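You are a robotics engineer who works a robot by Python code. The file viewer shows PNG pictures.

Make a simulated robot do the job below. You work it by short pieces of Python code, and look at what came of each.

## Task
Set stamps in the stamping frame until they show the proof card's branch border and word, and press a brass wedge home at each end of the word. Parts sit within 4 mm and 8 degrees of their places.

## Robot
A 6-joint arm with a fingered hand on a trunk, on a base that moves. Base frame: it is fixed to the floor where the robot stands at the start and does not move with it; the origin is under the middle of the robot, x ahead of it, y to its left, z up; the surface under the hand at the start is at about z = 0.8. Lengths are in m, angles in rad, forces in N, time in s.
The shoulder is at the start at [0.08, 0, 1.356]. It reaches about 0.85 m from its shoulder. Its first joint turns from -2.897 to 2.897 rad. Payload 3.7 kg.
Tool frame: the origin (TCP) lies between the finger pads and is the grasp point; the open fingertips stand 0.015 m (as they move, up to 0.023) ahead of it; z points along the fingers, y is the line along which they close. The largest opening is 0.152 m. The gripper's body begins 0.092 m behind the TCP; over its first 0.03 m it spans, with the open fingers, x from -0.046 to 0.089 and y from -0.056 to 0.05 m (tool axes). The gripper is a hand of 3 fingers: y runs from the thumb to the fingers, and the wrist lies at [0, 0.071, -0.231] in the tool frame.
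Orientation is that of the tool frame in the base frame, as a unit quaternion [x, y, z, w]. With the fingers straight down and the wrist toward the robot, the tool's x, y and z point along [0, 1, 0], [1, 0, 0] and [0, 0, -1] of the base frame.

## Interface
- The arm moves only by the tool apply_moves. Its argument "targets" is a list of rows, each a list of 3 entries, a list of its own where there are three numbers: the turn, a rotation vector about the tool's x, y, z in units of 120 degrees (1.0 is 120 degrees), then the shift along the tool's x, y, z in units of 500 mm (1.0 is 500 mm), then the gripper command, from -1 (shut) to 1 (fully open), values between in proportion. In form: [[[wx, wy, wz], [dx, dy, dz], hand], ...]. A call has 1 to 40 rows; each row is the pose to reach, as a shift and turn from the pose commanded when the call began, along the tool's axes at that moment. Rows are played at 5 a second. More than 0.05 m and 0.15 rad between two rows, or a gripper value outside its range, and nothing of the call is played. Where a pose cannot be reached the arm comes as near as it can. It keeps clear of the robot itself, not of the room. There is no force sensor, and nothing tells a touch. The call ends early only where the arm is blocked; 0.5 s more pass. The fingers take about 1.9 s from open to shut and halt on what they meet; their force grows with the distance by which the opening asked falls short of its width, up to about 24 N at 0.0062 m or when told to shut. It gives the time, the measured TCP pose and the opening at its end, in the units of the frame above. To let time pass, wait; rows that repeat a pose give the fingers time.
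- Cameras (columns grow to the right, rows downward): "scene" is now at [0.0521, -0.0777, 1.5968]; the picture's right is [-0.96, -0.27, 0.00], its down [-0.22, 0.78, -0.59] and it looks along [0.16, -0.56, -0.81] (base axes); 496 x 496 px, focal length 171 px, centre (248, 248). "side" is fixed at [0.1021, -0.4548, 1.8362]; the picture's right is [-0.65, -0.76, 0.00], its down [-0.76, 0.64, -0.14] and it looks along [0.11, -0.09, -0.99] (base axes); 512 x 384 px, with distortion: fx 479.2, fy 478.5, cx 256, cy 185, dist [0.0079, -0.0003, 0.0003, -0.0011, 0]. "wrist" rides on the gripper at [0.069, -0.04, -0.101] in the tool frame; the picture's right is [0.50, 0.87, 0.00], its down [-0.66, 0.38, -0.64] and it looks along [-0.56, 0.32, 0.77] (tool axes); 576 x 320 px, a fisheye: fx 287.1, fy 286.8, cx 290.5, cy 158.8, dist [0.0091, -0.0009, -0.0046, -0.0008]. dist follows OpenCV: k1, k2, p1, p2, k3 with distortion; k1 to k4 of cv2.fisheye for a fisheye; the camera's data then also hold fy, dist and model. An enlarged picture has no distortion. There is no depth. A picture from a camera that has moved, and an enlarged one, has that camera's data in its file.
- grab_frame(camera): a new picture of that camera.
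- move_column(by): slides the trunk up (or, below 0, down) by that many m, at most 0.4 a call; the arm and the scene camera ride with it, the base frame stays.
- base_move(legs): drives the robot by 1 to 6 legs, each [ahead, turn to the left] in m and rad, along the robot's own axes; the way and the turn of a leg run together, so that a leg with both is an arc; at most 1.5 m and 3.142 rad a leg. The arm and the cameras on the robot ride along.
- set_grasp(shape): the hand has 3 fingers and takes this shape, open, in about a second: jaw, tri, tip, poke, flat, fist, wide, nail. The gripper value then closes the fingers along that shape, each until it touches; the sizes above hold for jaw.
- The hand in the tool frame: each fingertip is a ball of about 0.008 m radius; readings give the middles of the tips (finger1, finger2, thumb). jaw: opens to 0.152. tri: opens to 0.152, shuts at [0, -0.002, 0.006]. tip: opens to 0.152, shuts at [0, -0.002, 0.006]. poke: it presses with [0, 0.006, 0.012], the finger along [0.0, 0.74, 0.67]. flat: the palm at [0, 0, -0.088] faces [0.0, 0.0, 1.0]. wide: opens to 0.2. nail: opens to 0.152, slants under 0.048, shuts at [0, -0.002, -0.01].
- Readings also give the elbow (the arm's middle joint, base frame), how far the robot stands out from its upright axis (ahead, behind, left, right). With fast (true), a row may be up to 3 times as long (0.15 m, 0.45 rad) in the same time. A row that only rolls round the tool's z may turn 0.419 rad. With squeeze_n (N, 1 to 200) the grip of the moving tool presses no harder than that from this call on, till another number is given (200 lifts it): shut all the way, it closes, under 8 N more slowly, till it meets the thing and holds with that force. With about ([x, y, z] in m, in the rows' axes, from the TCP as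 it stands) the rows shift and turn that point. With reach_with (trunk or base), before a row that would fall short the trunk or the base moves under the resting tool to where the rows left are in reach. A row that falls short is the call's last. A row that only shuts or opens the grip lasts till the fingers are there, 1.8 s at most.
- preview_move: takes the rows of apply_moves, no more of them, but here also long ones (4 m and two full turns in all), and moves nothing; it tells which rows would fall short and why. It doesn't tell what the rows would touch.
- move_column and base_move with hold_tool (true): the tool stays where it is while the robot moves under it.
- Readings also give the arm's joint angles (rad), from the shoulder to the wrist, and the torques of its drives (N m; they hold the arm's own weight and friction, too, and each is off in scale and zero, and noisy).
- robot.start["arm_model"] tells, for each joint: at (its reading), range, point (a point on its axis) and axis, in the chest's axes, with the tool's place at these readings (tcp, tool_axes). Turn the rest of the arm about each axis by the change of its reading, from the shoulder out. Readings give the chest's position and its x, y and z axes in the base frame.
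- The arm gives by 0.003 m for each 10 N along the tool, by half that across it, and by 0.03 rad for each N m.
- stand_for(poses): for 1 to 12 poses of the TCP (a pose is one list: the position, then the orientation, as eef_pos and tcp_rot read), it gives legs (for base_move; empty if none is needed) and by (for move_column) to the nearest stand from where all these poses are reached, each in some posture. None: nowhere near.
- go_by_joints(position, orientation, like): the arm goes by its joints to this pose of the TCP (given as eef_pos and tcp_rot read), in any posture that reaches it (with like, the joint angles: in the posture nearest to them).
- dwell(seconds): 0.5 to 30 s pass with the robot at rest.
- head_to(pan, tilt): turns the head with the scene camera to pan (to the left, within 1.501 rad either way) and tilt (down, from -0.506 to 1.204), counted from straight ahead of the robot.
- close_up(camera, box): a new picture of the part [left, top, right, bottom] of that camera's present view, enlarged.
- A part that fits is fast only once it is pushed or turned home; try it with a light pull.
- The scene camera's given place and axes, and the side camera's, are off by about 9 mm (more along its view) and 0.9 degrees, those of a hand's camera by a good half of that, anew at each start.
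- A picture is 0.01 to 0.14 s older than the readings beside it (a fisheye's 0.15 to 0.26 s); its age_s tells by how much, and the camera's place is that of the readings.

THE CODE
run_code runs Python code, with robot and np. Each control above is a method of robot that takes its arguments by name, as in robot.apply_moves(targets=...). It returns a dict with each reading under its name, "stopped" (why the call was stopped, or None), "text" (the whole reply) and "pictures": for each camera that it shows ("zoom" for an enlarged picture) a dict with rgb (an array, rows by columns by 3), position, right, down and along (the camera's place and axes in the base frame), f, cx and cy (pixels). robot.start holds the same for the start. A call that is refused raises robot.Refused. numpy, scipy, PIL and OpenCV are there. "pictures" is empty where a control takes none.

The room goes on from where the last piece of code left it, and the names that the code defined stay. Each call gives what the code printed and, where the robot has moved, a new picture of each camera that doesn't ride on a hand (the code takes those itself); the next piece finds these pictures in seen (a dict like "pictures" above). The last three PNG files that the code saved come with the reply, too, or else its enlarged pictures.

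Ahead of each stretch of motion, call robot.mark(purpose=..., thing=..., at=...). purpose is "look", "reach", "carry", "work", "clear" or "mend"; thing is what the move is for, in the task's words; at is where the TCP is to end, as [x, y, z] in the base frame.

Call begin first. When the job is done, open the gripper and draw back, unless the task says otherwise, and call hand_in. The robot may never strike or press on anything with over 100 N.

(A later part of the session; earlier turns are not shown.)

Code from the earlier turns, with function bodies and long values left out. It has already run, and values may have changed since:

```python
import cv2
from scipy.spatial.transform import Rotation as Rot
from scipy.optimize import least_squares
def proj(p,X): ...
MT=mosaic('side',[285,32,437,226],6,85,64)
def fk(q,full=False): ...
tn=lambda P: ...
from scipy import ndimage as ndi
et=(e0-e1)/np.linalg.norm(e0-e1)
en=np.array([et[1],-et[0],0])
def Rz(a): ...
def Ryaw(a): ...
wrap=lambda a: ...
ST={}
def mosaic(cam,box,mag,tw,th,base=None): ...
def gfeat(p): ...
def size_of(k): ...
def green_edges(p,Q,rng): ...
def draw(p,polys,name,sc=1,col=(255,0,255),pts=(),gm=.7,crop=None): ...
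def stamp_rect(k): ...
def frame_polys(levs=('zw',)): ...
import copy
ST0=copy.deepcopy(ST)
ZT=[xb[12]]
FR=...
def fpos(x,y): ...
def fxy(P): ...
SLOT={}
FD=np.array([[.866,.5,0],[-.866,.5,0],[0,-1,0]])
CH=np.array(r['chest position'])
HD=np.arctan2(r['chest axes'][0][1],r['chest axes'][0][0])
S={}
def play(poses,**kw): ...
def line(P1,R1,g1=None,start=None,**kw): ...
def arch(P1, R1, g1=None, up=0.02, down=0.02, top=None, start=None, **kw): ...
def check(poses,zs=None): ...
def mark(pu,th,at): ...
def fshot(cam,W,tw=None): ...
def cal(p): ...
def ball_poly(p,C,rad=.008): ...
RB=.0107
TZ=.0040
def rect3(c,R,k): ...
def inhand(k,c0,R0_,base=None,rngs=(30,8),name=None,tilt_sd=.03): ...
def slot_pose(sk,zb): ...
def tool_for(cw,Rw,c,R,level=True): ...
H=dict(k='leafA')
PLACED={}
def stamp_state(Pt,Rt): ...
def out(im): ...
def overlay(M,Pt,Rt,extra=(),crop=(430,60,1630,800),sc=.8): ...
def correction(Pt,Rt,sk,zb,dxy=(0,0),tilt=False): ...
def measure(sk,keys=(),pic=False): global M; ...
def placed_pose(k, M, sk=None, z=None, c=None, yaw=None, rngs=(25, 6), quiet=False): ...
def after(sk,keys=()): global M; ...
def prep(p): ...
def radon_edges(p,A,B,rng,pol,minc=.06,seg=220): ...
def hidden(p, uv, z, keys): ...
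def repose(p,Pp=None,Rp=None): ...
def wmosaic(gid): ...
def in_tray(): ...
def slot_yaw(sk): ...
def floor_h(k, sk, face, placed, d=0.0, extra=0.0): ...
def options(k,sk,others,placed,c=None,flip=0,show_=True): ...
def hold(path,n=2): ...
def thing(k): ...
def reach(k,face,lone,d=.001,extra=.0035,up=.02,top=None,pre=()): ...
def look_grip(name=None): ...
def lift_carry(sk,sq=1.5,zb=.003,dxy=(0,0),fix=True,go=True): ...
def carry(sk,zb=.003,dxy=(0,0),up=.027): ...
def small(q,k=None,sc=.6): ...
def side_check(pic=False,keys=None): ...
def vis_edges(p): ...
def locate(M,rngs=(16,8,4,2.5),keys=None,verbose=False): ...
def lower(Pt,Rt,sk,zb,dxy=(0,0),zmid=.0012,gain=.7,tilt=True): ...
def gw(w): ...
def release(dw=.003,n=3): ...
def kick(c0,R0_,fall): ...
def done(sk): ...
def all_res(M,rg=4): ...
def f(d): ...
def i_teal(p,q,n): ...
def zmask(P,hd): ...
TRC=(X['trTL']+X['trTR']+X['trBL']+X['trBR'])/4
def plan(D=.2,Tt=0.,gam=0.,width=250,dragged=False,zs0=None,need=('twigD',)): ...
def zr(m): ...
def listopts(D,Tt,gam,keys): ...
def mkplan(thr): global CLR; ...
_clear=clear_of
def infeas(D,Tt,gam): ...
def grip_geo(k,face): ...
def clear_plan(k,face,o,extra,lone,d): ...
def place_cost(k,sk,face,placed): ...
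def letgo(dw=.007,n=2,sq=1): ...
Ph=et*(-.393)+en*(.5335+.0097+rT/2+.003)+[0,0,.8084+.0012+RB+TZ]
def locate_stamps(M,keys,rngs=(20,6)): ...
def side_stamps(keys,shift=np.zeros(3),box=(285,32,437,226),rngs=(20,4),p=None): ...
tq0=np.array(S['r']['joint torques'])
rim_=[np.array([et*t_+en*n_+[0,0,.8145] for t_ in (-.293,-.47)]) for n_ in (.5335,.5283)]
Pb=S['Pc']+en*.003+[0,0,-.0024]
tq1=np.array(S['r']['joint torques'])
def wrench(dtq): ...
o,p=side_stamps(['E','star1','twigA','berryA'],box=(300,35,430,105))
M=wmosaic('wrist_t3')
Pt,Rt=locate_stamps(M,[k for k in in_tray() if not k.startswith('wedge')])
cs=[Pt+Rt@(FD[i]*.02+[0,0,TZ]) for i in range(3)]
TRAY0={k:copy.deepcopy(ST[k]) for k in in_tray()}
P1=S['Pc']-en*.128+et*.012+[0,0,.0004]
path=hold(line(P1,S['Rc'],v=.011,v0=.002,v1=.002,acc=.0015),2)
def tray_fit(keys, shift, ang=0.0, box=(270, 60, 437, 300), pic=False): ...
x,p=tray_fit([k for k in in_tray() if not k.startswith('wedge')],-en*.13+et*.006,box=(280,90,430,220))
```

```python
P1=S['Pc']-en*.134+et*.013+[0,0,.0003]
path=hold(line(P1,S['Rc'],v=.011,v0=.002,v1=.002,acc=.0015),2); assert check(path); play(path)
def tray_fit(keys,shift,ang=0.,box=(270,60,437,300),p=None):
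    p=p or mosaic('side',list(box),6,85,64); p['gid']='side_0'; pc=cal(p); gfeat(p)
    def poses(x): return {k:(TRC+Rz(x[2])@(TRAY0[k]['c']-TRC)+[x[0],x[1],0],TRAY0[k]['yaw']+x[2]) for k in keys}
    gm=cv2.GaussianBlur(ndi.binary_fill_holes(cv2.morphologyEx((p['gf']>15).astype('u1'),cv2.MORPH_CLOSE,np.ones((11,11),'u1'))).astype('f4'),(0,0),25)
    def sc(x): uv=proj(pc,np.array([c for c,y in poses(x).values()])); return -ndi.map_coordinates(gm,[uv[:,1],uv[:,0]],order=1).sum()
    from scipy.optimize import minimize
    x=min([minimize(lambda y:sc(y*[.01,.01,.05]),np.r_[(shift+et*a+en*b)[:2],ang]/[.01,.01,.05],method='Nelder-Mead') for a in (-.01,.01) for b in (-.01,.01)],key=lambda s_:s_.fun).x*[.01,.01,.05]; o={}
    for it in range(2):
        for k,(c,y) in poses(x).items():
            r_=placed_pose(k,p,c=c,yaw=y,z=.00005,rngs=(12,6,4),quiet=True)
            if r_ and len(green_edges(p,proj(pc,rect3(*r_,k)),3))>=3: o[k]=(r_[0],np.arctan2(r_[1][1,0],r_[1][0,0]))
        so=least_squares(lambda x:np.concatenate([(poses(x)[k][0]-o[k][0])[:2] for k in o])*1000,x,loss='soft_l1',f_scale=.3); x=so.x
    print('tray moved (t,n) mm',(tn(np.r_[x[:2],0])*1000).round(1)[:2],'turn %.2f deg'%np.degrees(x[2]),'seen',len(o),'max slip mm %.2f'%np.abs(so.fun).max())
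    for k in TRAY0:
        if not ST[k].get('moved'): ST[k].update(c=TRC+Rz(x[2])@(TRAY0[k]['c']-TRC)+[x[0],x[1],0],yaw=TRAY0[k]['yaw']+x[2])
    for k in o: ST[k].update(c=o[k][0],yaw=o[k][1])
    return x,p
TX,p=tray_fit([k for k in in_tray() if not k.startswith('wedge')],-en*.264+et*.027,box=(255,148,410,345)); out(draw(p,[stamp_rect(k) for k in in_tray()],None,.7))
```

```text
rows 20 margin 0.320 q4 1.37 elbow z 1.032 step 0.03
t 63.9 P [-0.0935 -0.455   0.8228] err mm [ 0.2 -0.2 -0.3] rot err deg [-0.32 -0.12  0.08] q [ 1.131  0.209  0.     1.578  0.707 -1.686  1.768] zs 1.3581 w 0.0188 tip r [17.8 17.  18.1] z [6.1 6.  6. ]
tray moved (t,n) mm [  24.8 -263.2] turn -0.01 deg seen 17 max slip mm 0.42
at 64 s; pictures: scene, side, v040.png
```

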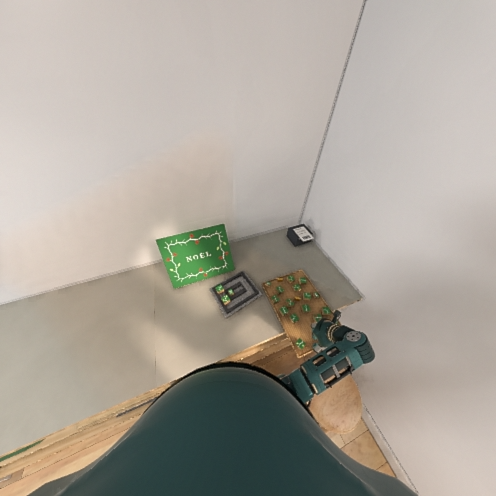

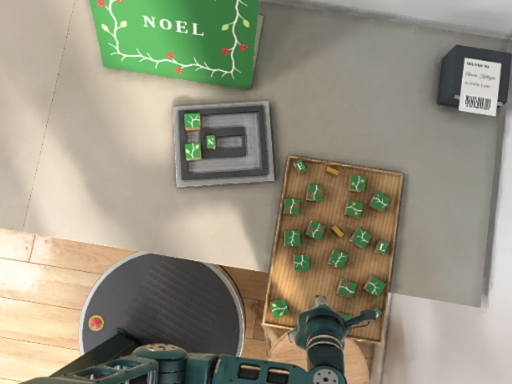

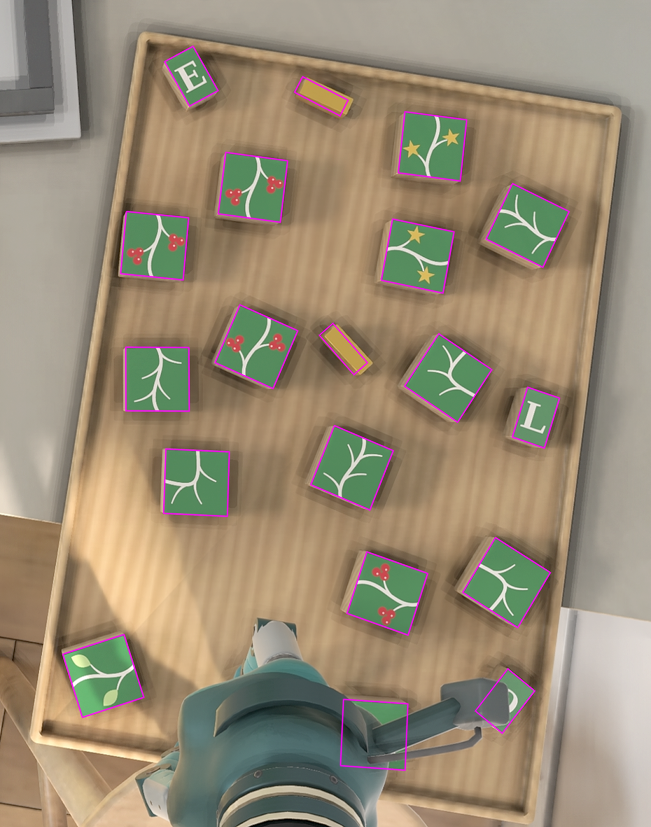

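```python
side_check(); clear_of=clear_plan
o=plan(dragged=True,need=(),width=1500); clear_of=_clear; print(o[0]); PLAN=o[1]
for h in PLAN: print(*h[:9],zr(h[9]),zr(h[10]))
out(np.zeros((8,8,3),'u1'))
```

```text
side (-2, -0.5) leafA [ 0.1  -1.95] yaw 1.5
  side (-2, 1.5) cornC [1.58 0.26] yaw 0.1
  side N N [0.48 0.21] yaw 0.3
21.200000000000003
berryD (0, -1.5) 3 2 0 1 -- -0.3 0.0 (1.22, 1.46) (1.25, 1.46)
berryA (0, 1.5) 3 1 0 1 -- -0.3 0.0 (1.28, 1.46) (1.25, 1.38)
twigB (-1, 1.5) 2 2 0 1 -- 10.7 2.0 (1.25, 1.46) (1.35, 1.36)
berryC (-2, 0.5) 0 2 0 1 -- 10.7 2.0 (1.23, 1.46) (1.24, 1.46)
twigA (1, -1.5) 2 0 0 1 T- 2.9 0.3 (1.1, 1.25) (1.25, 1.46)
cornD (2, 1.5) 3 1 0 1 T- -0.3 0.0 (1.3, 1.32) (1.23, 1.31)
O O 0 0 0 1 -- 7.8 1.0 (1.22, 1.42) (1.22, 1.46)
E E 0 0 0 1 -- 7.8 1.0 (1.31, 1.34) (1.22, 1.46)
L L 0 0 0 1 -- 7.8 1.0 (1.18, 1.32) (1.21, 1.46)
leafB (2, 0.5) 0 1 0 1 -- 2.9 0.3 (1.31, 1.46) (1.28, 1.36)
cornA (-2, -1.5) 1 1 0 1 -T 2.9 0.3 (1.25, 1.33) (1.34, 1.46)
twigC (-1, -1.5) 0 2 0 1 -- 10.7 2.0 (1.22, 1.46) (1.44, 1.46)
twigD (1, 1.5) 0 0 0 1 T- 10.7 2.0 (1.4, 1.43) (1.16, 1.41)
cornB (2, -1.5) 1 0 0 1 -- 2.9 0.3 (1.38, 1.46) (1.25, 1.46)
berryB (2, -0.5) 0 1 0 1 -- 10.7 2.0 (1.39, 1.44) (1.33, 1.4)
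wedge1 wL 2 2 0 1 -- 10.7 2.0 (1.16, 1.42) (1.4, 1.42)
wedge2 wR 3 2 2 1 T- 10.7 2.5 (1.34, 1.39) (1.21, 1.46)
at 64 s; pictures: v041.png
```

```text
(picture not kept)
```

```python
LOG=[]
_meas=measure
def measure(sk,keys=(),pic=False):
    Pt,Rt=_meas(sk,keys,pic); LOG.append((S['Pc'].copy(),S['Rc'].copy(),Pt,Rt,S['q'].copy(),CH.copy())); return Pt,Rt
def off(Pt,Rt,sk,dxy=(0,0)):
    cw,Rw,b=stamp_state(Pt,Rt); return fxy(b)-SLOT[sk]['xy']-np.array(dxy),b[2]-FR['zw'],wrap(np.arctan2(Rw[1,0],Rw[0,0])-slot_yaw(sk))
reach('berryD',3,2,d=.0003,pre=[(S['Pc']+en*.0015+[0,0,.002],S['Rc'],S['g'])])
assert np.abs(H['err']).max()<.0025
sk=(0,-1.5); lift_carry(sk,1.5,zb=.0035)
Pt,Rt=measure(sk,pic=True)
```

```text
clear 10.4 psi 57
rows 12 margin 0.228 q4 1.35 elbow z 1.032 step 0.11
t 66.4 P [-0.0855 -0.5488  0.835 ] err mm [0.  0.3 0.9] rot err deg [ 0.25 -0.05  0.13] q [ 0.955  0.386  0.     1.361  0.628 -1.442  2.018] zs 1.3581 w 0.0453 tip r [32.2 31.3 31.8] z [5.5 5.8 5.3]
in hand berryD 4 edges rms 0.07 c mm [ 0.2  -3.71  3.61] tilt deg [-0.12  0.17] dyaw 0.09
stamp minus aim mm [-0.11 -0.2   0.09]
t 67.8 P [-0.0855 -0.5487  0.8349] err mm [0.  0.4 0.8] rot err deg [ 0.25 -0.05  0.13] q [ 0.955  0.384  0.     1.361  0.628 -1.442  2.018] zs 1.3581 w 0.0351 tip r [26.6 26.  24.6] z [6.4 5.9 6.2]
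in hand berryD 4 edges rms 0.11 c mm [-0.19 -1.84  3.28] tilt deg [-1.35 -0.16] dyaw 0.89
rows 17 margin 0.412 q4 1.40 elbow z 1.030 step 0.10
t 71.3 P [ 0.2783 -0.5268  0.8528] err mm [-0.4 -0.8  1. ] rot err deg [-0.02  0.27  0.06] q [ 0.079  0.204  0.     1.698  0.443 -1.356  2.496] zs 1.3581 w 0.0352 tip r [26.6 25.5 24.6] z [6.4 5.7 6.2]
in hand berryD 4 edges rms 0.05 c mm [-0.06 -1.88  3.33] tilt deg [ 0.05 -0.81] dyaw 0.01
locate 22 of 24 rms 0.67 sd mm [0.07 0.07 0.07]
bottom off slot mm [-0.09 -0.59] top off [ 0.43 -0.24] over wall 2.73 yaw off 0.03 | tool-cmd mm [-0.4  -0.09 -0.72] [0.1  0.2  0.04]
at 71 s; pictures: scene, side, v043.png
```

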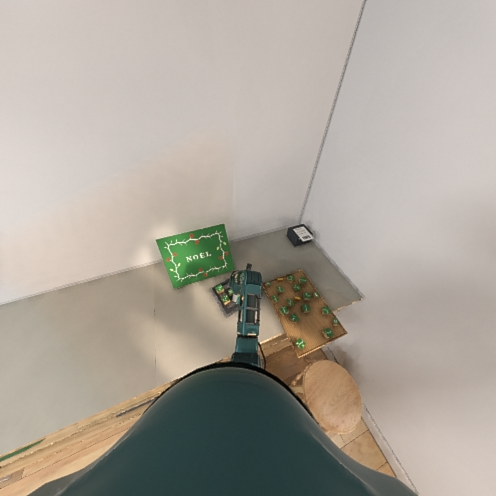

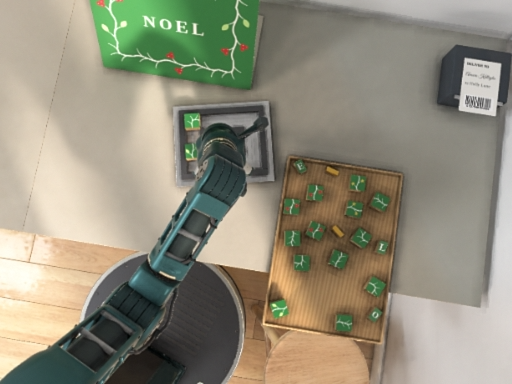

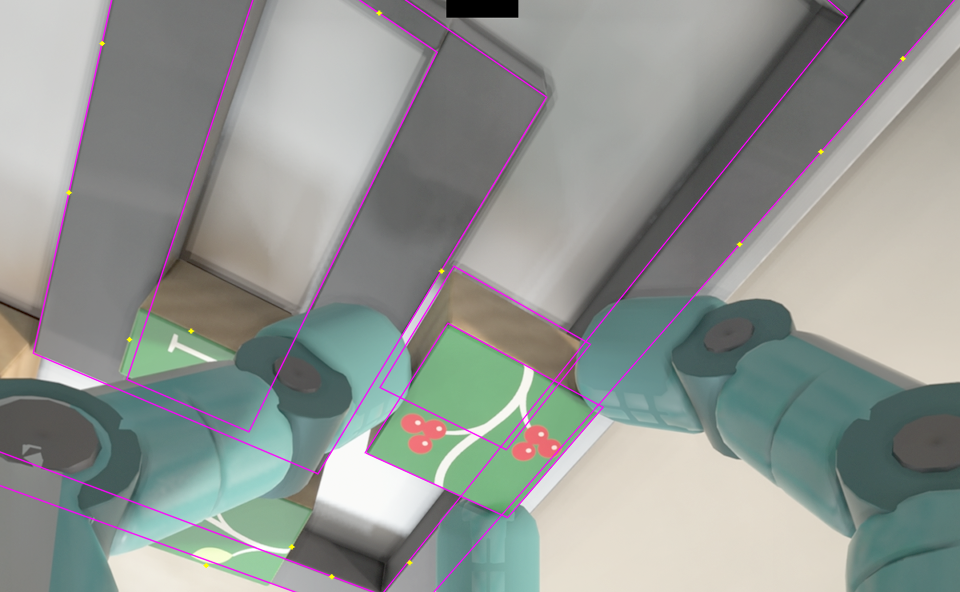

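```python
def step_to(Pt,Rt,sk,zb,dxy=(0,0),n=4,gain=.9):
    cw,Rw,b=stamp_state(Pt,Rt); dv=Rot.from_matrix(Rz(slot_yaw(sk))@Rw.T).as_rotvec()
    dv[:2]*=gain*(np.hypot(*dv[:2])>np.radians(.4)); dv[2]*=gain*(abs(dv[2])>np.radians(.3)); dR=Rot.from_rotvec(dv).as_matrix()
    tb=fpos(*(np.array(SLOT[sk]['xy'])+dxy))+[0,0,FR['zw']+zb]; Pa=S['Pc']+(tb-dR@(b-Pt)-Pt); Ra=dR@S['Rc']
    mark('carry',thing(H['k']),Pa)
    if np.linalg.norm(Pa-S['Pc'])>.004: play(hold(line(Pa,Ra,v=.004,v0=.002,v1=.001,acc=.0012),3))
    else: play([(Pa,Ra,-1.)]*n)
def align(Pt,Rt,sk,zb,dxy=(0,0),tol=(.0004,.0004),tries=2):
    for i in range(tries+1):
        e,z,a=off(Pt,Rt,sk,dxy); tl=np.degrees(np.arccos(stamp_state(Pt,Rt)[1][2,2]))
        if (np.abs(e)<tol).all() and abs(a)<np.radians(.6) and tl<.8 and z<zb+.0022: return Pt,Rt,True
        if i==tries: break
        step_to(Pt,Rt,sk,zb,dxy); Pt,Rt=measure(sk)
    return Pt,Rt,False
def sink(Pt,Rt,sk,zb):
    e,z,a=off(Pt,Rt,sk); Pb=S['Pc']+[0,0,zb-z]; c0=H['c'].copy(); mark('carry',thing(H['k']),Pb)
    play(hold(line(Pb,S['Rc'],v=.004,v0=.0015,v1=.001,acc=.0012),3)); Pt,Rt=measure(sk); print('slip in hand mm',((H['c']-c0)*1000).round(2)); return Pt,Rt
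_ih=inhand
def inhand(k,c0,R0_,base=None,rngs=(30,8),name=None,tilt_sd=.03):
    o=_ih(k,c0,R0_,base,rngs,name,tilt_sd); H['q']=o[2]; return o
def carry(sk,zb=.003,dxy=(0,0),up=.027):
    k=H['k']; cw,Rw=slot_pose(sk,FR['zw']+zb); cw=cw+Rz(FR['yaw'])@[dxy[0],dxy[1],0]+[0,0,.0007]; Pn,Rn=tool_for(cw,Rz(H.get('flip',0)*np.pi)@Rw,H['c'],H['R']); Rn=Ryaw(np.arctan2(Rn[1,1],Rn[0,1])); Pn=cw-Rn@H['c']
    path=hold(arch(Pn,Rn,up=up,down=max(.004,.017-zb),top=max(ZT[0]+.055,Pn[2]+.01),v1=.002,acc=.010),3); assert check(path)
    mark('carry',thing(k),Pn); play(path)
Pt,Rt,ok=align(Pt,Rt,sk,.0015,tol=(.0008,.0004)); print(ok)
if ok: Pt,Rt=sink(Pt,Rt,sk,-.0102)
small(H['q'])
```

```text
t 72.2 P [ 0.2792 -0.5261  0.8514] err mm [ 0.  -0.3  0.9] rot err deg [-0.15  0.02  0.15] q [ 0.072  0.187  0.     1.716  0.436 -1.328  2.487] zs 1.3581 w 0.0352 tip r [26.6 25.5 24.6] z [6.4 5.7 6.2]
in hand berryD 4 edges rms 0.04 c mm [ 0.01 -1.9   3.21] tilt deg [-0.06 -0.87] dyaw -0.05
locate 24 of 25 rms 0.7 sd mm [0.08 0.08 0.08]
bottom off slot mm [0.3  0.64] top off [0.28 0.58] over wall 2.30 yaw off 0.06 | tool-cmd mm [-0.08 -0.51 -0.06] [-0.14  0.01  0.  ]
t 73.1 P [ 0.2786 -0.5251  0.8497] err mm [-0.2  0.1 -0. ] rot err deg [-0.15  0.02  0.15] q [ 0.072  0.183  0.     1.717  0.436 -1.33   2.487] zs 1.3581 w 0.0352 tip r [26.6 25.5 24.6] z [6.4 5.7 6.2]
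in hand berryD 4 edges rms 0.06 c mm [-0.05 -1.88  3.31] tilt deg [ 0.04 -0.86] dyaw 0.04
locate 23 of 24 rms 0.71 sd mm [0.08 0.08 0.08]
bottom off slot mm [-0.24 -0.2 ] top off [-0.2  -0.26] over wall 1.69 yaw off 0.05 | tool-cmd mm [-0.15 -0.31  0.23] [-0.09  0.01  0.02]
True
t 75.2 P [ 0.279  -0.5253  0.8386] err mm [ 0.2 -0.1  0.8] rot err deg [-0.15  0.02  0.15] q [ 0.07   0.178  0.     1.677  0.44  -1.286  2.468] zs 1.358 w 0.0352 tip r [26.6 26.6 24.6] z [6.4 5.8 6.2]
in hand berryD 4 edges rms 0.02 c mm [-0.08 -1.58  3.2 ] tilt deg [-0.15 -0.61] dyaw -0.14
locate 27 of 28 rms 0.91 sd mm [0.08 0.04 0.06]
bottom off slot mm [-0.63  0.09] top off [-0.68 -0.02] over wall -10.76 yaw off 0.18 | tool-cmd mm [ 0.55 -0.27 -0.43] [-0.06  0.08  0.02]
slip in hand mm [-0.03  0.3  -0.11]
at 75 s; pictures: scene, side, v047.png
```

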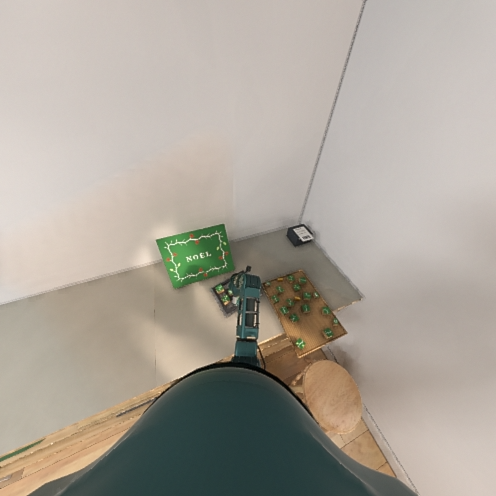

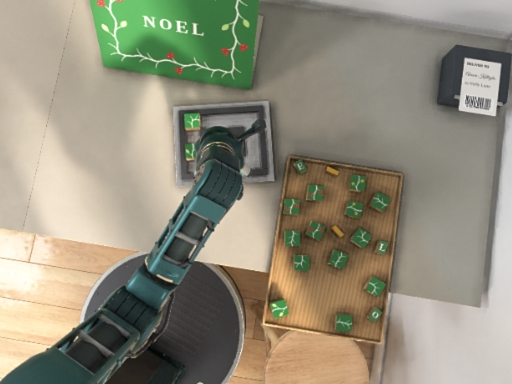

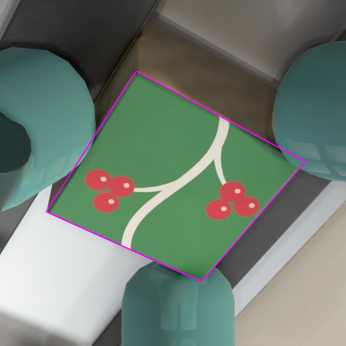

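```python
def finish(sk,dw=.009,fall=.0005):
    c0,R0_=H['c'].copy(),H['R'].copy(); letgo(dw,3); kick(c0,R0_,fall); done(sk)
def fetch(k,face,lone,sk,dxy=(0,0),zb=.003,d=.0003,extra=.0035,pic=True,**kw):
    reach(k,face,lone,d=d,extra=extra,**kw); side_check()
    assert np.abs(H['err']).max()<.0025
    lift_carry(sk,1.5,zb=zb,dxy=dxy); return measure(sk,pic=pic)
def overlay(M,Pt,Rt,extra=(),crop=(560,180,1500,800),sc=.65):
    polys=frame_polys()+list(extra)
    if H.get('k'): cw,Rw,b=stamp_state(Pt,Rt); polys+=[rect3(cw,Rw,H['k']),rect3(b,Rw,H['k'])]
    out(draw(M,polys,None,sc,gm=.55,crop=crop))
finish(sk)
sk=(0,1.5); dxy=(.0022,0); Pt,Rt=fetch('berryA',3,1,sk,dxy)
```

```text
t 76.7 P [ 0.279  -0.5253  0.8387] err mm [ 0.2 -0.1  0.9] rot err deg [-0.15  0.02  0.15] q [ 0.07   0.178  0.     1.677  0.44  -1.286  2.468] zs 1.3581 w 0.0429 tip r [29.4 30.3 28.6] z [6.1 6.2 6.5]
in hand berryD 4 edges rms 0.04 c mm [-0.31 -1.24  3.45] tilt deg [-0.21 -1.26] dyaw -0.14
moved in frame axes mm [-0.22 -0.33 -0.25]
clear 5.8 psi 14
rows 13 margin 0.159 q4 1.33 elbow z 1.029 step 0.10
t 79.4 P [ 0.105  -0.6363  0.8327] err mm [-0.8 -0.5 -1.4] rot err deg [-0.11 -0.01  0.06] q [ 0.417  0.396  0.     1.337  0.204 -1.061  2.826] zs 1.3581 w 0.0442 tip r [30.2 30.3 29.8] z [6.4 6.2 5.3]
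in hand berryA 4 edges rms 0.06 c mm [-3.32  2.15  2.1 ] tilt deg [ 0.01 -0.15] dyaw 0.02
stamp minus aim mm [0.13 0.39 1.6 ]
  side (-2, -0.5) leafA [ 0.1  -1.97] yaw 1.5
  side (-2, 1.5) cornC [1.57 0.29] yaw 0.1
  side N N [0.49 0.21] yaw 0.3
  side (0, -1.5) berryD [-0.75 -0.41] yaw 0.4
t 81.0 P [ 0.1053 -0.6368  0.8364] err mm [-0.6 -1.4  0.7] rot err deg [-0.11 -0.01  0.06] q [ 0.417  0.396  0.     1.344  0.202 -1.068  2.827] zs 1.358 w 0.0352 tip r [25.8 26.7 26.1] z [6.2 5.9 5.6]
in hand berryA 4 edges rms 0.12 c mm [-3.31  2.16  4.23] tilt deg [0.51 0.14] dyaw 0.39
rows 21 margin 0.164 q4 0.87 elbow z 1.057 step 0.10
t 85.3 P [ 0.3608 -0.5881  0.8546] err mm [ 1.7 -0.3  1.7] rot err deg [ 0.07 -0.32  0.04] q [-0.002  0.696  0.     0.873  0.702 -1.613  1.517] zs 1.3581 w 0.0352 tip r [25.8 26.7 26.1] z [6.2 5.9 5.6]
in hand berryA 4 edges rms 0.11 c mm [-3.32  2.13  4.18] tilt deg [0.81 0.21] dyaw -0.01
locate 30 of 32 rms 0.64 sd mm [0.12 0.07 0.1 ]
bottom off slot mm [1.59 0.94] top off [1.87 1.1 ] over wall 3.21 yaw off -0.02 | tool-cmd mm [ 1.04 -0.42 -0.52] [ 0.01 -0.22 -0.03]
at 85 s; pictures: scene, side, v049.png
```

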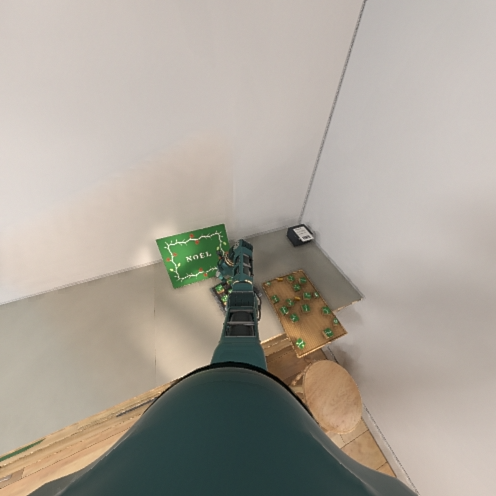

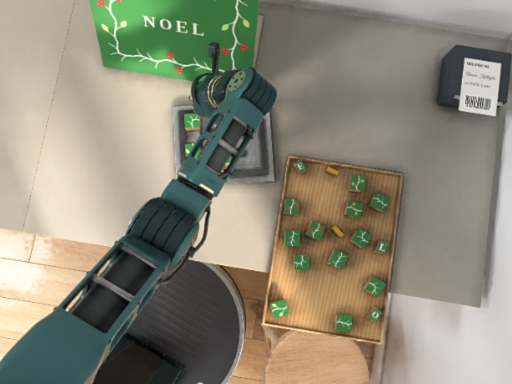

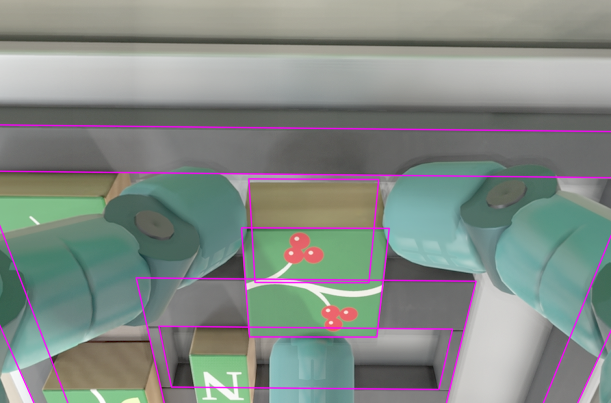

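```python
Pt,Rt,ok=align(Pt,Rt,sk,.0015,dxy,tol=(.0008,.0004)); print(ok)
if ok: Pt,Rt=sink(Pt,Rt,sk,-.0106)
small(H['q'],sc=.5)
```

```text
t 86.2 P [ 0.3594 -0.587   0.8499] err mm [ 1.4  0.4 -1.3] rot err deg [ 0.18 -0.11  0.14] q [-0.003  0.682  0.     0.897  0.693 -1.611  1.52 ] zs 1.3581 w 0.0352 tip r [25.8 26.7 26.1] z [6.2 5.9 5.6]
in hand berryA 4 edges rms 0.1 c mm [-3.31  2.12  4.18] tilt deg [0.81 0.23] dyaw 0.01
locate 32 of 33 rms 0.72 sd mm [0.12 0.07 0.1 ]
bottom off slot mm [ 1.62 -0.18] top off [ 1.64 -0.07] over wall 1.01 yaw off -0.09 | tool-cmd mm [ 1.33  0.1  -1.03] [ 0.12 -0.01 -0.09]
True
t 87.9 P [ 0.3591 -0.5873  0.8385] err mm [ 1.1  0.1 -1.1] rot err deg [ 0.18 -0.11  0.14] q [-0.003  0.693  0.     0.831  0.693 -1.569  1.485] zs 1.3581 w 0.0355 tip r [25.8 26.7 26.1] z [6.2 5.9 5.6]
in hand berryA 4 edges rms 0.08 c mm [-3.46  2.21  4.09] tilt deg [1.07 0.1 ] dyaw -0.07
locate 30 of 30 rms 0.79 sd mm [0.1  0.12 0.1 ]
bottom off slot mm [1.92 0.12] top off [1.94 0.35] over wall -10.49 yaw off 0.07 | tool-cmd mm [ 1.63 -0.49 -1.01] [0.14 0.03 0.01]
slip in hand mm [-0.15  0.09 -0.09]
at 88 s; pictures: scene, side, v052.png
```

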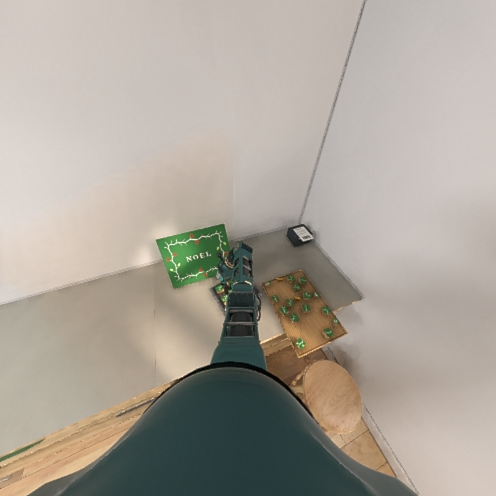

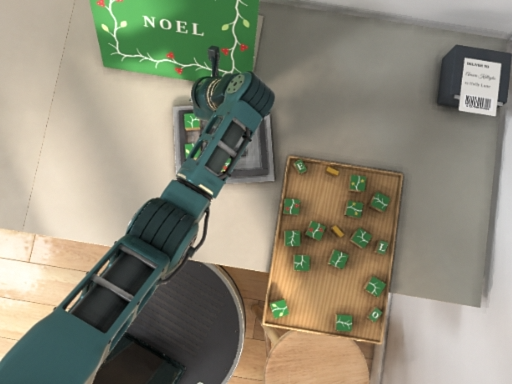

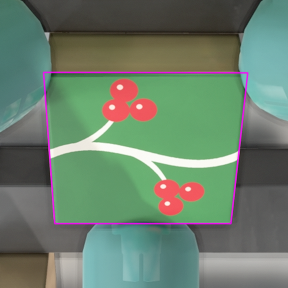

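```python
finish(sk)
sk=(-1,1.5); dxy=(.0017,0); Pt,Rt=fetch('twigB',2,2,sk,dxy,zb=.0138,d=-.0012)
```

```text
t 89.5 P [ 0.3593 -0.5874  0.8385] err mm [ 1.3  0.  -1.1] rot err deg [ 0.18 -0.11  0.14] q [-0.003  0.693  0.     0.831  0.693 -1.569  1.485] zs 1.3581 w 0.0433 tip r [31.1 29.8 31.7] z [7.8 5.9 5.4]
in hand berryA 4 edges rms 0.02 c mm [-3.64  2.27  4.46] tilt deg [0.57 0.07] dyaw 0.02
moved in frame axes mm [-0.03 -0.18 -0.37]
clear 3.3 psi 58
rows 16 margin 0.268 q4 0.90 elbow z 1.031 step 0.17
t 92.8 P [ 0.0657 -0.5317  0.8355] err mm [ 1.2  0.5 -0.1] rot err deg [-0.16 -0.2  -0.01] q [ 0.653  0.194  0.     1.651  0.637 -1.534  2.051] zs 1.3581 w 0.0433 tip r [29.9 29.8 31.7] z [6.7 5.9 5.4]
in hand twigB 4 edges rms 0.07 c mm [ 1.73 -2.83  4.87] tilt deg [-0.03 -0.04] dyaw 0.01
stamp minus aim mm [-1.7  -0.81  0.33]
  side (-2, -0.5) leafA [ 0.09 -1.92] yaw 1.4
  side (-2, 1.5) cornC [1.57 0.31] yaw 0.1
  side N N [0.47 0.26] yaw 0.2
  side (0, -1.5) berryD [-0.74 -0.41] yaw 0.4
  side (0, 1.5) berryA [1.82 0.4 ] yaw 0.1
t 94.5 P [ 0.065  -0.5315  0.8362] err mm [2.2 1.6 0.3] rot err deg [-0.16 -0.2   0.14] q [ 0.656  0.199  0.     1.642  0.637 -1.534  2.047] zs 1.358 w 0.0352 tip r [25.1 26.6 25.5] z [6.4 6.7 5.9]
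in hand twigB 4 edges rms 0.18 c mm [-0.35 -2.92  4.31] tilt deg [-1.57  0.32] dyaw 0.12
rows 20 margin 0.058 q4 0.76 elbow z 1.032 step 0.13
t 98.6 P [ 0.3737 -0.5619  0.8641] err mm [-0.   0.3  0.3] rot err deg [-0.22  0.07  0.12] q [-0.068  0.768  0.     0.778  0.623 -1.873  1.141] zs 1.3581 w 0.0352 tip r [25.1 26.6 25.5] z [6.4 6.7 5.9]
in hand twigB 4 edges rms 0.11 c mm [-0.41 -2.77  4.59] tilt deg [-1.25  0.37] dyaw 0.13
locate 29 of 33 rms 0.74 sd mm [0.08 0.12 0.17]
bottom off slot mm [1.56 1.13] top off [1.58 0.64] over wall 13.55 yaw off -0.22 | tool-cmd mm [ 0.73 -0.18 -0.65] [-0.27  0.19 -0.1 ]
at 99 s; pictures: scene, side, v054.png
```

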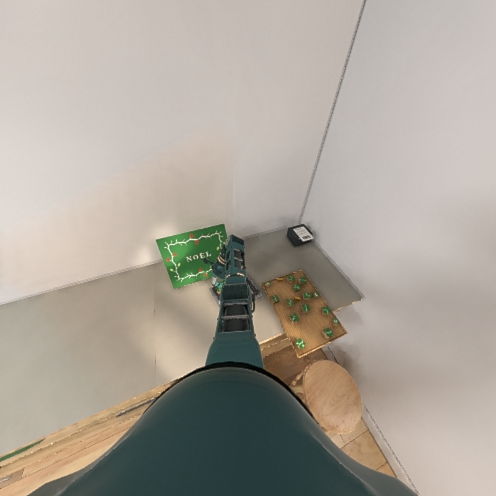

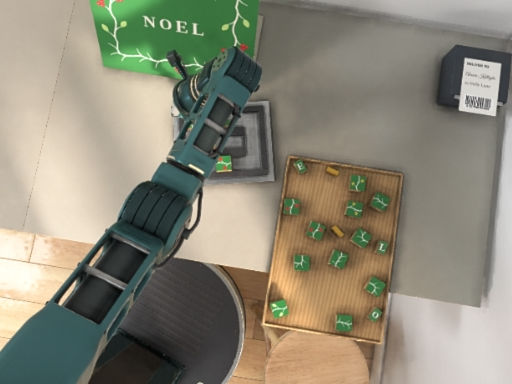

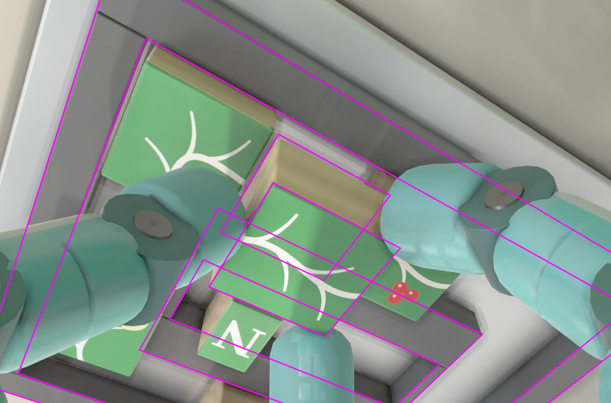

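```python
step_to(Pt,Rt,sk,.0015,dxy); Pt,Rt=measure(sk)
Pt,Rt,ok=align(Pt,Rt,sk,.0010,dxy,tol=(.0007,.0003)); print(ok)
if ok: Pt,Rt=sink(Pt,Rt,sk,-.0014)
overlay(M,Pt,Rt,sc=.8)
```

```text
t 100.3 P [ 0.3728 -0.5626  0.8507] err mm [-0.4 -0.7 -1.1] rot err deg [0.03 0.04 0.01] q [-0.07   0.819  0.     0.625  0.602 -1.805  1.093] zs 1.3581 w 0.0352 tip r [25.1 26.6 25.5] z [6.4 6.7 5.9]
in hand twigB 4 edges rms 0.09 c mm [-0.42 -2.76  4.57] tilt deg [-1.12  0.42] dyaw -0.01
locate 29 of 30 rms 0.74 sd mm [0.07 0.12 0.16]
bottom off slot mm [2.32 0.48] top off [2.43 0.51] over wall 0.50 yaw off -0.15 | tool-cmd mm [ 0.75 -1.12 -1.69] [-0.04  0.11 -0.03]
t 101.2 P [ 0.373  -0.562   0.8525] err mm [-0.1 -0.9  0.2] rot err deg [0.14 0.01 0.01] q [-0.072  0.808  0.     0.646  0.606 -1.813  1.103] zs 1.3581 w 0.0352 tip r [25.1 26.6 25.5] z [6.4 6.7 5.9]
in hand twigB 4 edges rms 0.06 c mm [-0.41 -2.76  4.57] tilt deg [-1.2   0.36] dyaw -0.01
locate 29 of 31 rms 0.81 sd mm [0.07 0.13 0.17]
bottom off slot mm [ 1.59 -0.8 ] top off [ 1.68 -0.81] over wall 1.30 yaw off -0.12 | tool-cmd mm [ 0.14 -0.5  -1.38] [-0.05  0.07 -0.02]
t 102.1 P [ 0.373  -0.5619  0.8525] err mm [-0.7 -0.2  0.5] rot err deg [0.14 0.01 0.01] q [-0.072  0.808  0.     0.646  0.606 -1.813  1.103] zs 1.3581 w 0.0352 tip r [25.1 26.6 25.5] z [6.4 6.7 5.9]
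in hand twigB 4 edges rms 0.05 c mm [-0.52 -2.73  4.77] tilt deg [-1.14  0.34] dyaw 0.0
locate 30 of 31 rms 0.97 sd mm [0.07 0.15 0.17]
bottom off slot mm [ 0.74 -0.39] top off [ 0.83 -0.38] over wall 0.95 yaw off -0.13 | tool-cmd mm [ 0.53  0.45 -1.23] [-0.04  0.07 -0.03]
False
at 102 s; pictures: scene, side, v058.png
```

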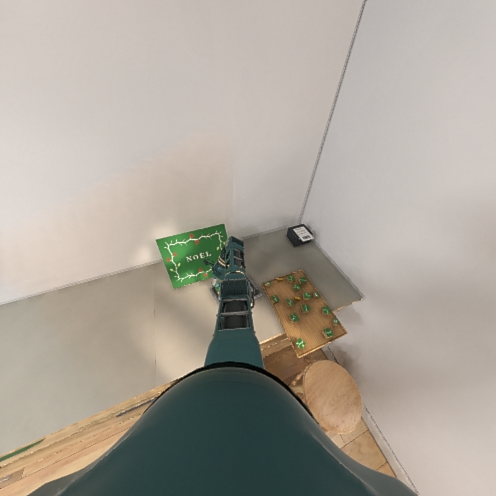

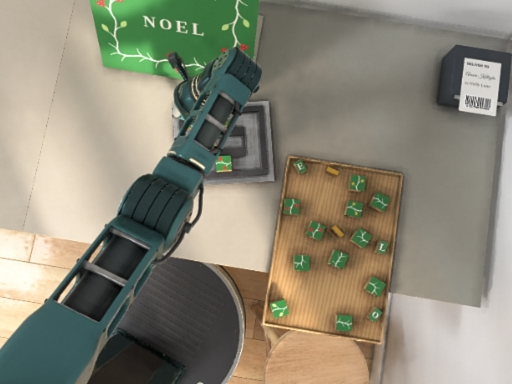

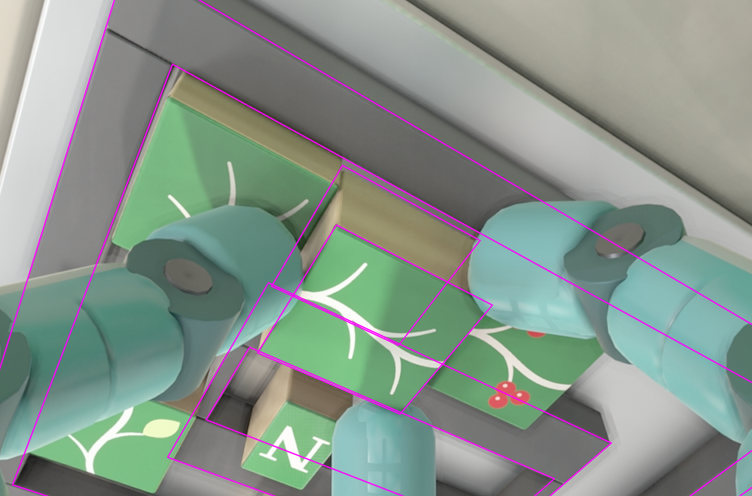

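```python
Pt,Rt=sink(Pt,Rt,sk,-.0014); overlay(M,Pt,Rt,sc=.8)
```

```text
t 103.2 P [ 0.3739 -0.5619  0.8504] err mm [ 0.2 -0.2  0.8] rot err deg [0.03 0.04 0.01] q [-0.073  0.812  0.     0.634  0.604 -1.805  1.096] zs 1.3581 w 0.0352 tip r [25.1 26.6 25.5] z [6.4 6.7 5.9]
in hand twigB 4 edges rms 0.08 c mm [-0.44 -2.75  4.61] tilt deg [-1.11  0.36] dyaw -0.01
locate 29 of 31 rms 0.83 sd mm [0.07 0.11 0.16]
bottom off slot mm [ 0.67 -0.1 ] top off [ 0.77 -0.07] over wall -0.62 yaw off -0.17 | tool-cmd mm [ 0.74  0.35 -0.61] [-0.01  0.08 -0.07]
slip in hand mm [ 0.08 -0.01 -0.16]
at 103 s; pictures: scene, side, v060.png
```

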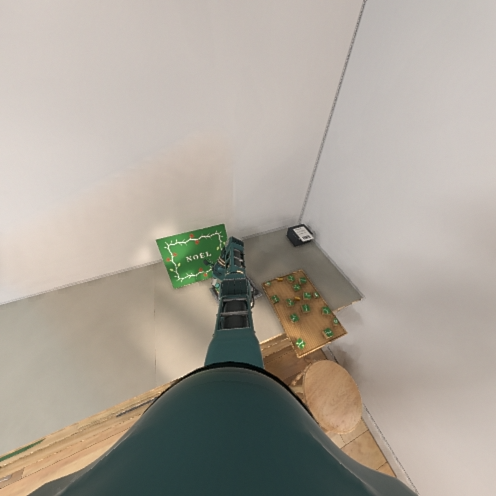

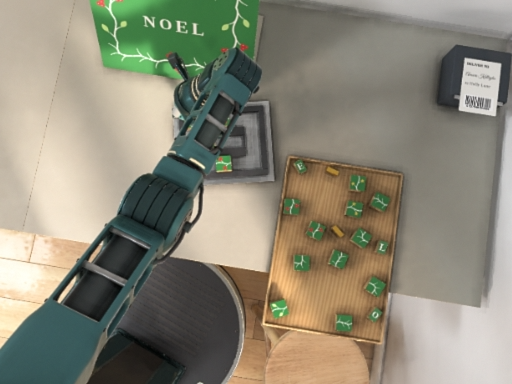

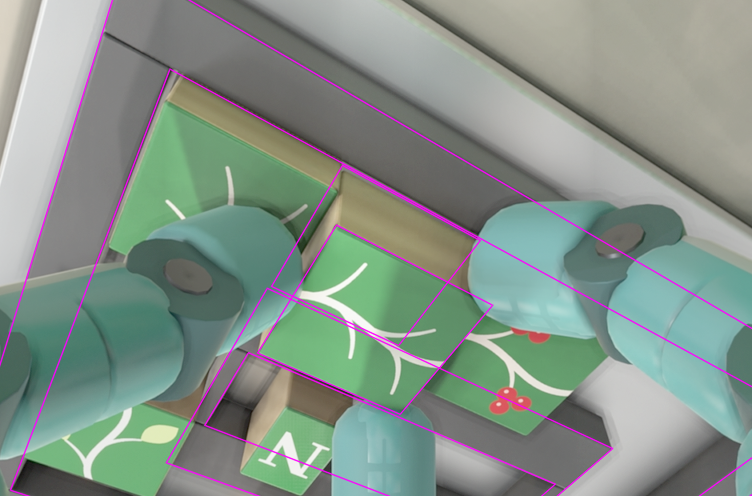

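```python
def drop(sk,dz=-.0008,dw=.008):
    k=H['k']; c0,R0_=H['c'].copy(),H['R'].copy(); w=S['r']['grip_width']; P_=S['Pc']+[0,0,dz]; e,z,a=off(Pt,Rt,sk)
    mark('clear',thing(k),P_); play([(P_,S['Rc'],-1.)]*(2 if dz else 0)+[(P_,S['Rc'],gw(w+dw))]*4,squeeze_n=1)
    kick(c0,R0_,.011+z+dz); small(H['q'],sc=.6)
drop(sk)
```

```text
t 105.2 P [ 0.3733 -0.5612  0.849 ] err mm [-0.4  0.5  0.2] rot err deg [0.14 0.01 0.01] q [-0.07   0.815  0.     0.623  0.602 -1.801  1.091] zs 1.3581 w 0.0438 tip r [29.6 29.9 31.2] z [6.1 7.4 5.8]
in hand twigB 4 edges rms 0.05 c mm [-0.02  0.12 14.24] tilt deg [-0.9   0.17] dyaw 0.34
moved in frame axes mm [ 2.87  0.24 -9.63]
at 105 s; pictures: scene, side, v061.png
```

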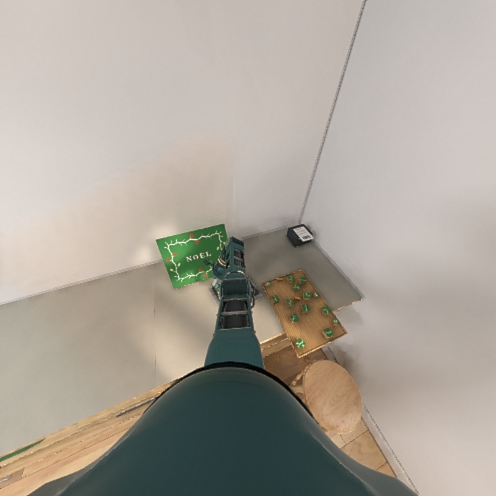

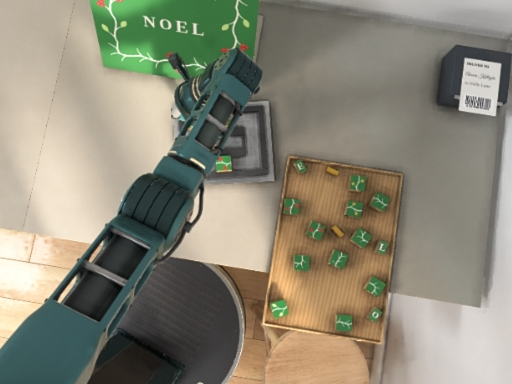

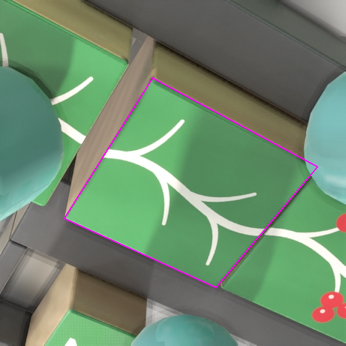

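```python
done(sk); ST['twigB']['c']+=Rz(FR['yaw'])@[.003,0,0]
def side_check(pic=False,keys=None):
    p=mosaic('side',[176,104,272,184],6,85,64); p['gid']='side_0'; txt=[]
    for s2,k in PLACED.items():
        if k.startswith('wedge'): continue
        o=rest_pose(k,p,ST[k]['c'],ST[k]['yaw'])
        if o is not None: ST[k].update(c=o[0],yaw=o[1]); d=(fxy(o[0])-SLOT[s2]['xy'])*1000; txt.append('%s%s (%.1f,%.1f;%.1f)'%(k,'' if o[2]>.85 else '?%.2f'%o[2],*d,np.degrees(wrap(o[1]-slot_yaw(s2)))))
    print('side:',', '.join(txt))
    if pic: out(draw(p,[],None,1.))
    return p
# match each stamp's printed face, which also works where two green faces touch
TEMPL={}
def ink(rgb):
    a=rgb.astype('f4'); return cv2.GaussianBlur(np.clip((a[...,0]/(a[...,1]+8)-.55)/.35,0,1),(0,0),1.2)
def templ(k):
    if k not in TEMPL:
        w,h=size_of(k); gx,gy=np.meshgrid(np.arange(-w/2+.0012,w/2-.0011,.0003),np.arange(-h/2+.0012,h/2-.0011,.0003)); L_=np.stack([gx.ravel(),gy.ravel(),0*gx.ravel()],1)
        MT.setdefault('ink',ink(MT['rgb'])); uv=proj(cal(MT),ST0[k]['c']+L_@Rz(ST0[k]['yaw']).T)-.5; v=ndi.map_coordinates(MT['ink'],[uv[:,1],uv[:,0]],order=1); TEMPL[k]=(L_,(v-v.mean())/np.linalg.norm(v-v.mean()))
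    return TEMPL[k]
def rest_pose(k,p,c,yaw,R_=.004):
    from scipy.optimize import minimize
    if 'ink' not in p: p['ink']=ink(p['rgb'])
    L_,t=templ(k); pc=cal(p)
    def ncc(x):
        uv=proj(pc,c+[x[0]/1000,x[1]/1000,0]+L_@Rz(yaw+x[2]/50).T)-.5; v=ndi.map_coordinates(p['ink'],[uv[:,1],uv[:,0]],order=1); v=v-v.mean(); return -(v@t)/(np.linalg.norm(v)+1e-6)
    g_=np.arange(-R_*1000,R_*1000+.1,1.); x=min(([a,b,0] for a in g_ for b in g_),key=ncc); so=minimize(ncc,x,method='Nelder-Mead',options=dict(initial_simplex=np.array(x)+np.r_[np.zeros((1,3)),np.eye(3)*.6],xatol=.01,fatol=1e-5))
    return None if -so.fun<.6 else (c+[so.x[0]/1000,so.x[1]/1000,0],yaw+so.x[2]/50,-so.fun)
sk=(-2,.5); dxy=(0,.0001); Pt,Rt=fetch('berryC',0,2,sk,dxy,zb=.0138,d=-.0012)
```

```text
clear 6.5 psi 35
rows 23 margin 0.084 q4 0.70 elbow z 1.040 step 0.14
t 109.9 P [ 0.0449 -0.5796  0.834 ] err mm [-1.2 -0.5 -1.6] rot err deg [ 0.11  0.03 -0.04] q [ 0.618  0.278  0.     1.525  0.456 -1.271  2.409] zs 1.3581 w 0.0462 tip r [30.6 30.3 31.2] z [6.2 6.5 5.8]
in hand berryC 4 edges rms 0.08 c mm [ 0.3  -3.13  3.27] tilt deg [0.07 0.09] dyaw -0.06
stamp minus aim mm [-0.48  0.29  1.93]
side: leafA (0.1,-1.9;1.4), cornC (1.1,0.4;0.0), N (0.5,0.3;0.2), berryD (-0.8,-0.3;0.3), berryA (4.1,0.3;0.4), twigB (4.4,-0.1;-0.2)
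t 111.7 P [ 0.0455 -0.5799  0.8364] err mm [-0.1 -1.  -1.1] rot err deg [ 0.    0.   -0.04] q [ 0.621  0.278  0.     1.534  0.457 -1.279  2.409] zs 1.358 w 0.0362 tip r [26.4 26.2 25.3] z [6.1 6.1 5.9]
in hand berryC 4 edges rms 0.12 c mm [-0.59 -2.96  5.23] tilt deg [ 0.02 -0.28] dyaw -0.07
rows 16 margin 0.256 q4 1.57 elbow z 1.031 step 0.10
t 115.0 P [ 0.3678 -0.5129  0.8663] err mm [ 0.8 -0.6  1.6] rot err deg [ 0.1   0.05 -0.01] q [-0.178  0.269  0.     1.66   0.265 -1.283  2.749] zs 1.3581 w 0.0364 tip r [26.4 26.2 25.3] z [6.1 6.1 5.9]
in hand berryC 4 edges rms 0.04 c mm [-0.62 -2.99  5.33] tilt deg [-0.34 -0.32] dyaw 0.04
locate 33 of 33 rms 0.72 sd mm [0.07 0.07 0.11]
bottom off slot mm [-0.63  1.07] top off [-0.72  1.28] over wall 15.00 yaw off -0.15 | tool-cmd mm [ 1.34 -0.14  0.61] [ 0.21  0.11 -0.11]
at 115 s; pictures: scene, side, v063.png
```

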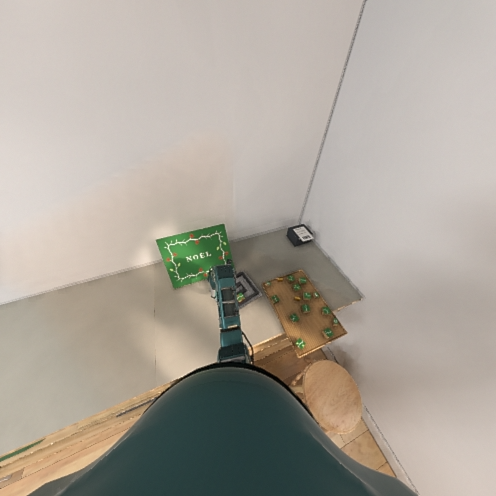

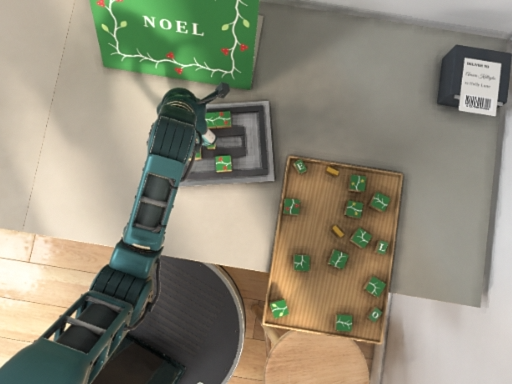

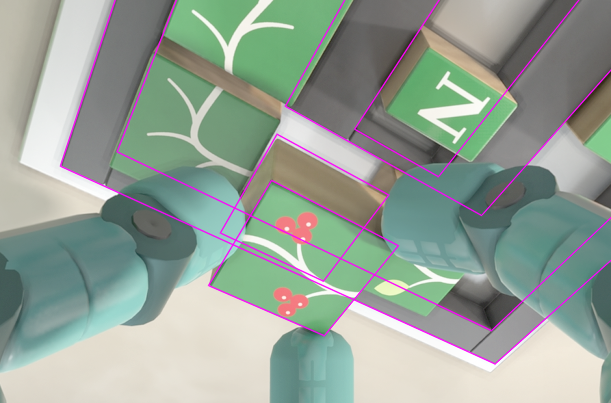

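```python
def enter(Pt,Rt,sk,zb,dxy=(0,0)):
    # sideways first, then straight down, in one move
    cw,Rw,b=stamp_state(Pt,Rt); dv=Rot.from_matrix(Rz(slot_yaw(sk)+H.get('flip',0)*np.pi)@Rw.T).as_rotvec()
    dv[:2]*=.9*(np.hypot(*dv[:2])>np.radians(.4)); dv[2]*=.9*(abs(dv[2])>np.radians(.3)); dR=Rot.from_rotvec(dv).as_matrix()
    tb=fpos(*(np.array(SLOT[sk]['xy'])+dxy))+[0,0,b[2]-.0008]; Pa=S['Pc']+(tb-dR@(b-Pt)-Pt); Ra=dR@S['Rc']; Pb=Pa+[0,0,FR['zw']+zb-tb[2]]
    path=[(Pa,Ra,-1.)]; path+=line(Pb,Ra,start=path[-1],v=.004,v0=.001,v1=.001,acc=.0012); mark('carry',thing(H['k']),Pb); play(hold(path,3)); return measure(sk)
dxy=(0,-.0004); Pt,Rt=enter(Pt,Rt,sk,.0013,dxy)
Pt,Rt,ok=align(Pt,Rt,sk,.0010,dxy,tol=(.0004,.0012)); print(ok)
if ok: Pt,Rt=sink(Pt,Rt,sk,-.0020)
overlay(M,Pt,Rt)
```

```text
t 117.1 P [ 0.3659 -0.5109  0.8514] err mm [0.7 1.  0.4] rot err deg [ 0.06  0.11 -0.11] q [-0.169  0.244  0.     1.634  0.283 -1.227  2.724] zs 1.3581 w 0.0364 tip r [26.4 26.2 25.3] z [6.1 6.1 5.9]
in hand berryC 4 edges rms 0.02 c mm [-0.65 -2.97  5.38] tilt deg [-0.31 -0.32] dyaw -0.01
locate 32 of 32 rms 0.69 sd mm [0.06 0.05 0.09]
bottom off slot mm [-0.41 -1.67] top off [-0.43 -1.71] over wall -0.39 yaw off -0.13 | tool-cmd mm [ 0.53  0.97 -1.04] [ 0.06  0.05 -0.1 ]
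t 118.0 P [ 0.366  -0.512   0.8532] err mm [-0.   1.   0.8] rot err deg [ 0.01 -0.04 -0.11] q [-0.169  0.25   0.     1.632  0.283 -1.23   2.724] zs 1.3581 w 0.0364 tip r [26.4 26.2 25.3] z [6.1 6.1 5.9]
in hand berryC 4 edges rms 0.02 c mm [-0.65 -2.97  5.38] tilt deg [-0.31 -0.31] dyaw 0.0
locate 31 of 32 rms 0.7 sd mm [0.06 0.05 0.09]
bottom off slot mm [ 0.4  -0.39] top off [ 0.37 -0.44] over wall 0.91 yaw off -0.16 | tool-cmd mm [ 0.28  0.66 -1.13] [ 0.04  0.02 -0.13]
True
t 119.1 P [ 0.3649 -0.5131  0.8491] err mm [-1.1 -0.1 -0.4] rot err deg [ 0.01 -0.04 -0.11] q [-0.169  0.25   0.     1.621  0.284 -1.22   2.723] zs 1.3581 w 0.0366 tip r [26.4 26.2 25.3] z [6.1 6.1 5.9]
in hand berryC 3 edges rms 0.03 c mm [-0.72 -2.94  5.34] tilt deg [-0.2  -0.24] dyaw -0.16
locate 32 of 34 rms 0.62 sd mm [0.05 0.04 0.09]
bottom off slot mm [0.38 0.07] top off [ 0.4  -0.01] over wall -1.71 yaw off 0.00 | tool-cmd mm [ 0.6   0.3  -0.88] [ 0.04  0.02 -0.12]
slip in hand mm [-0.07  0.03 -0.04]
at 119 s; pictures: scene, side, v067.png
```

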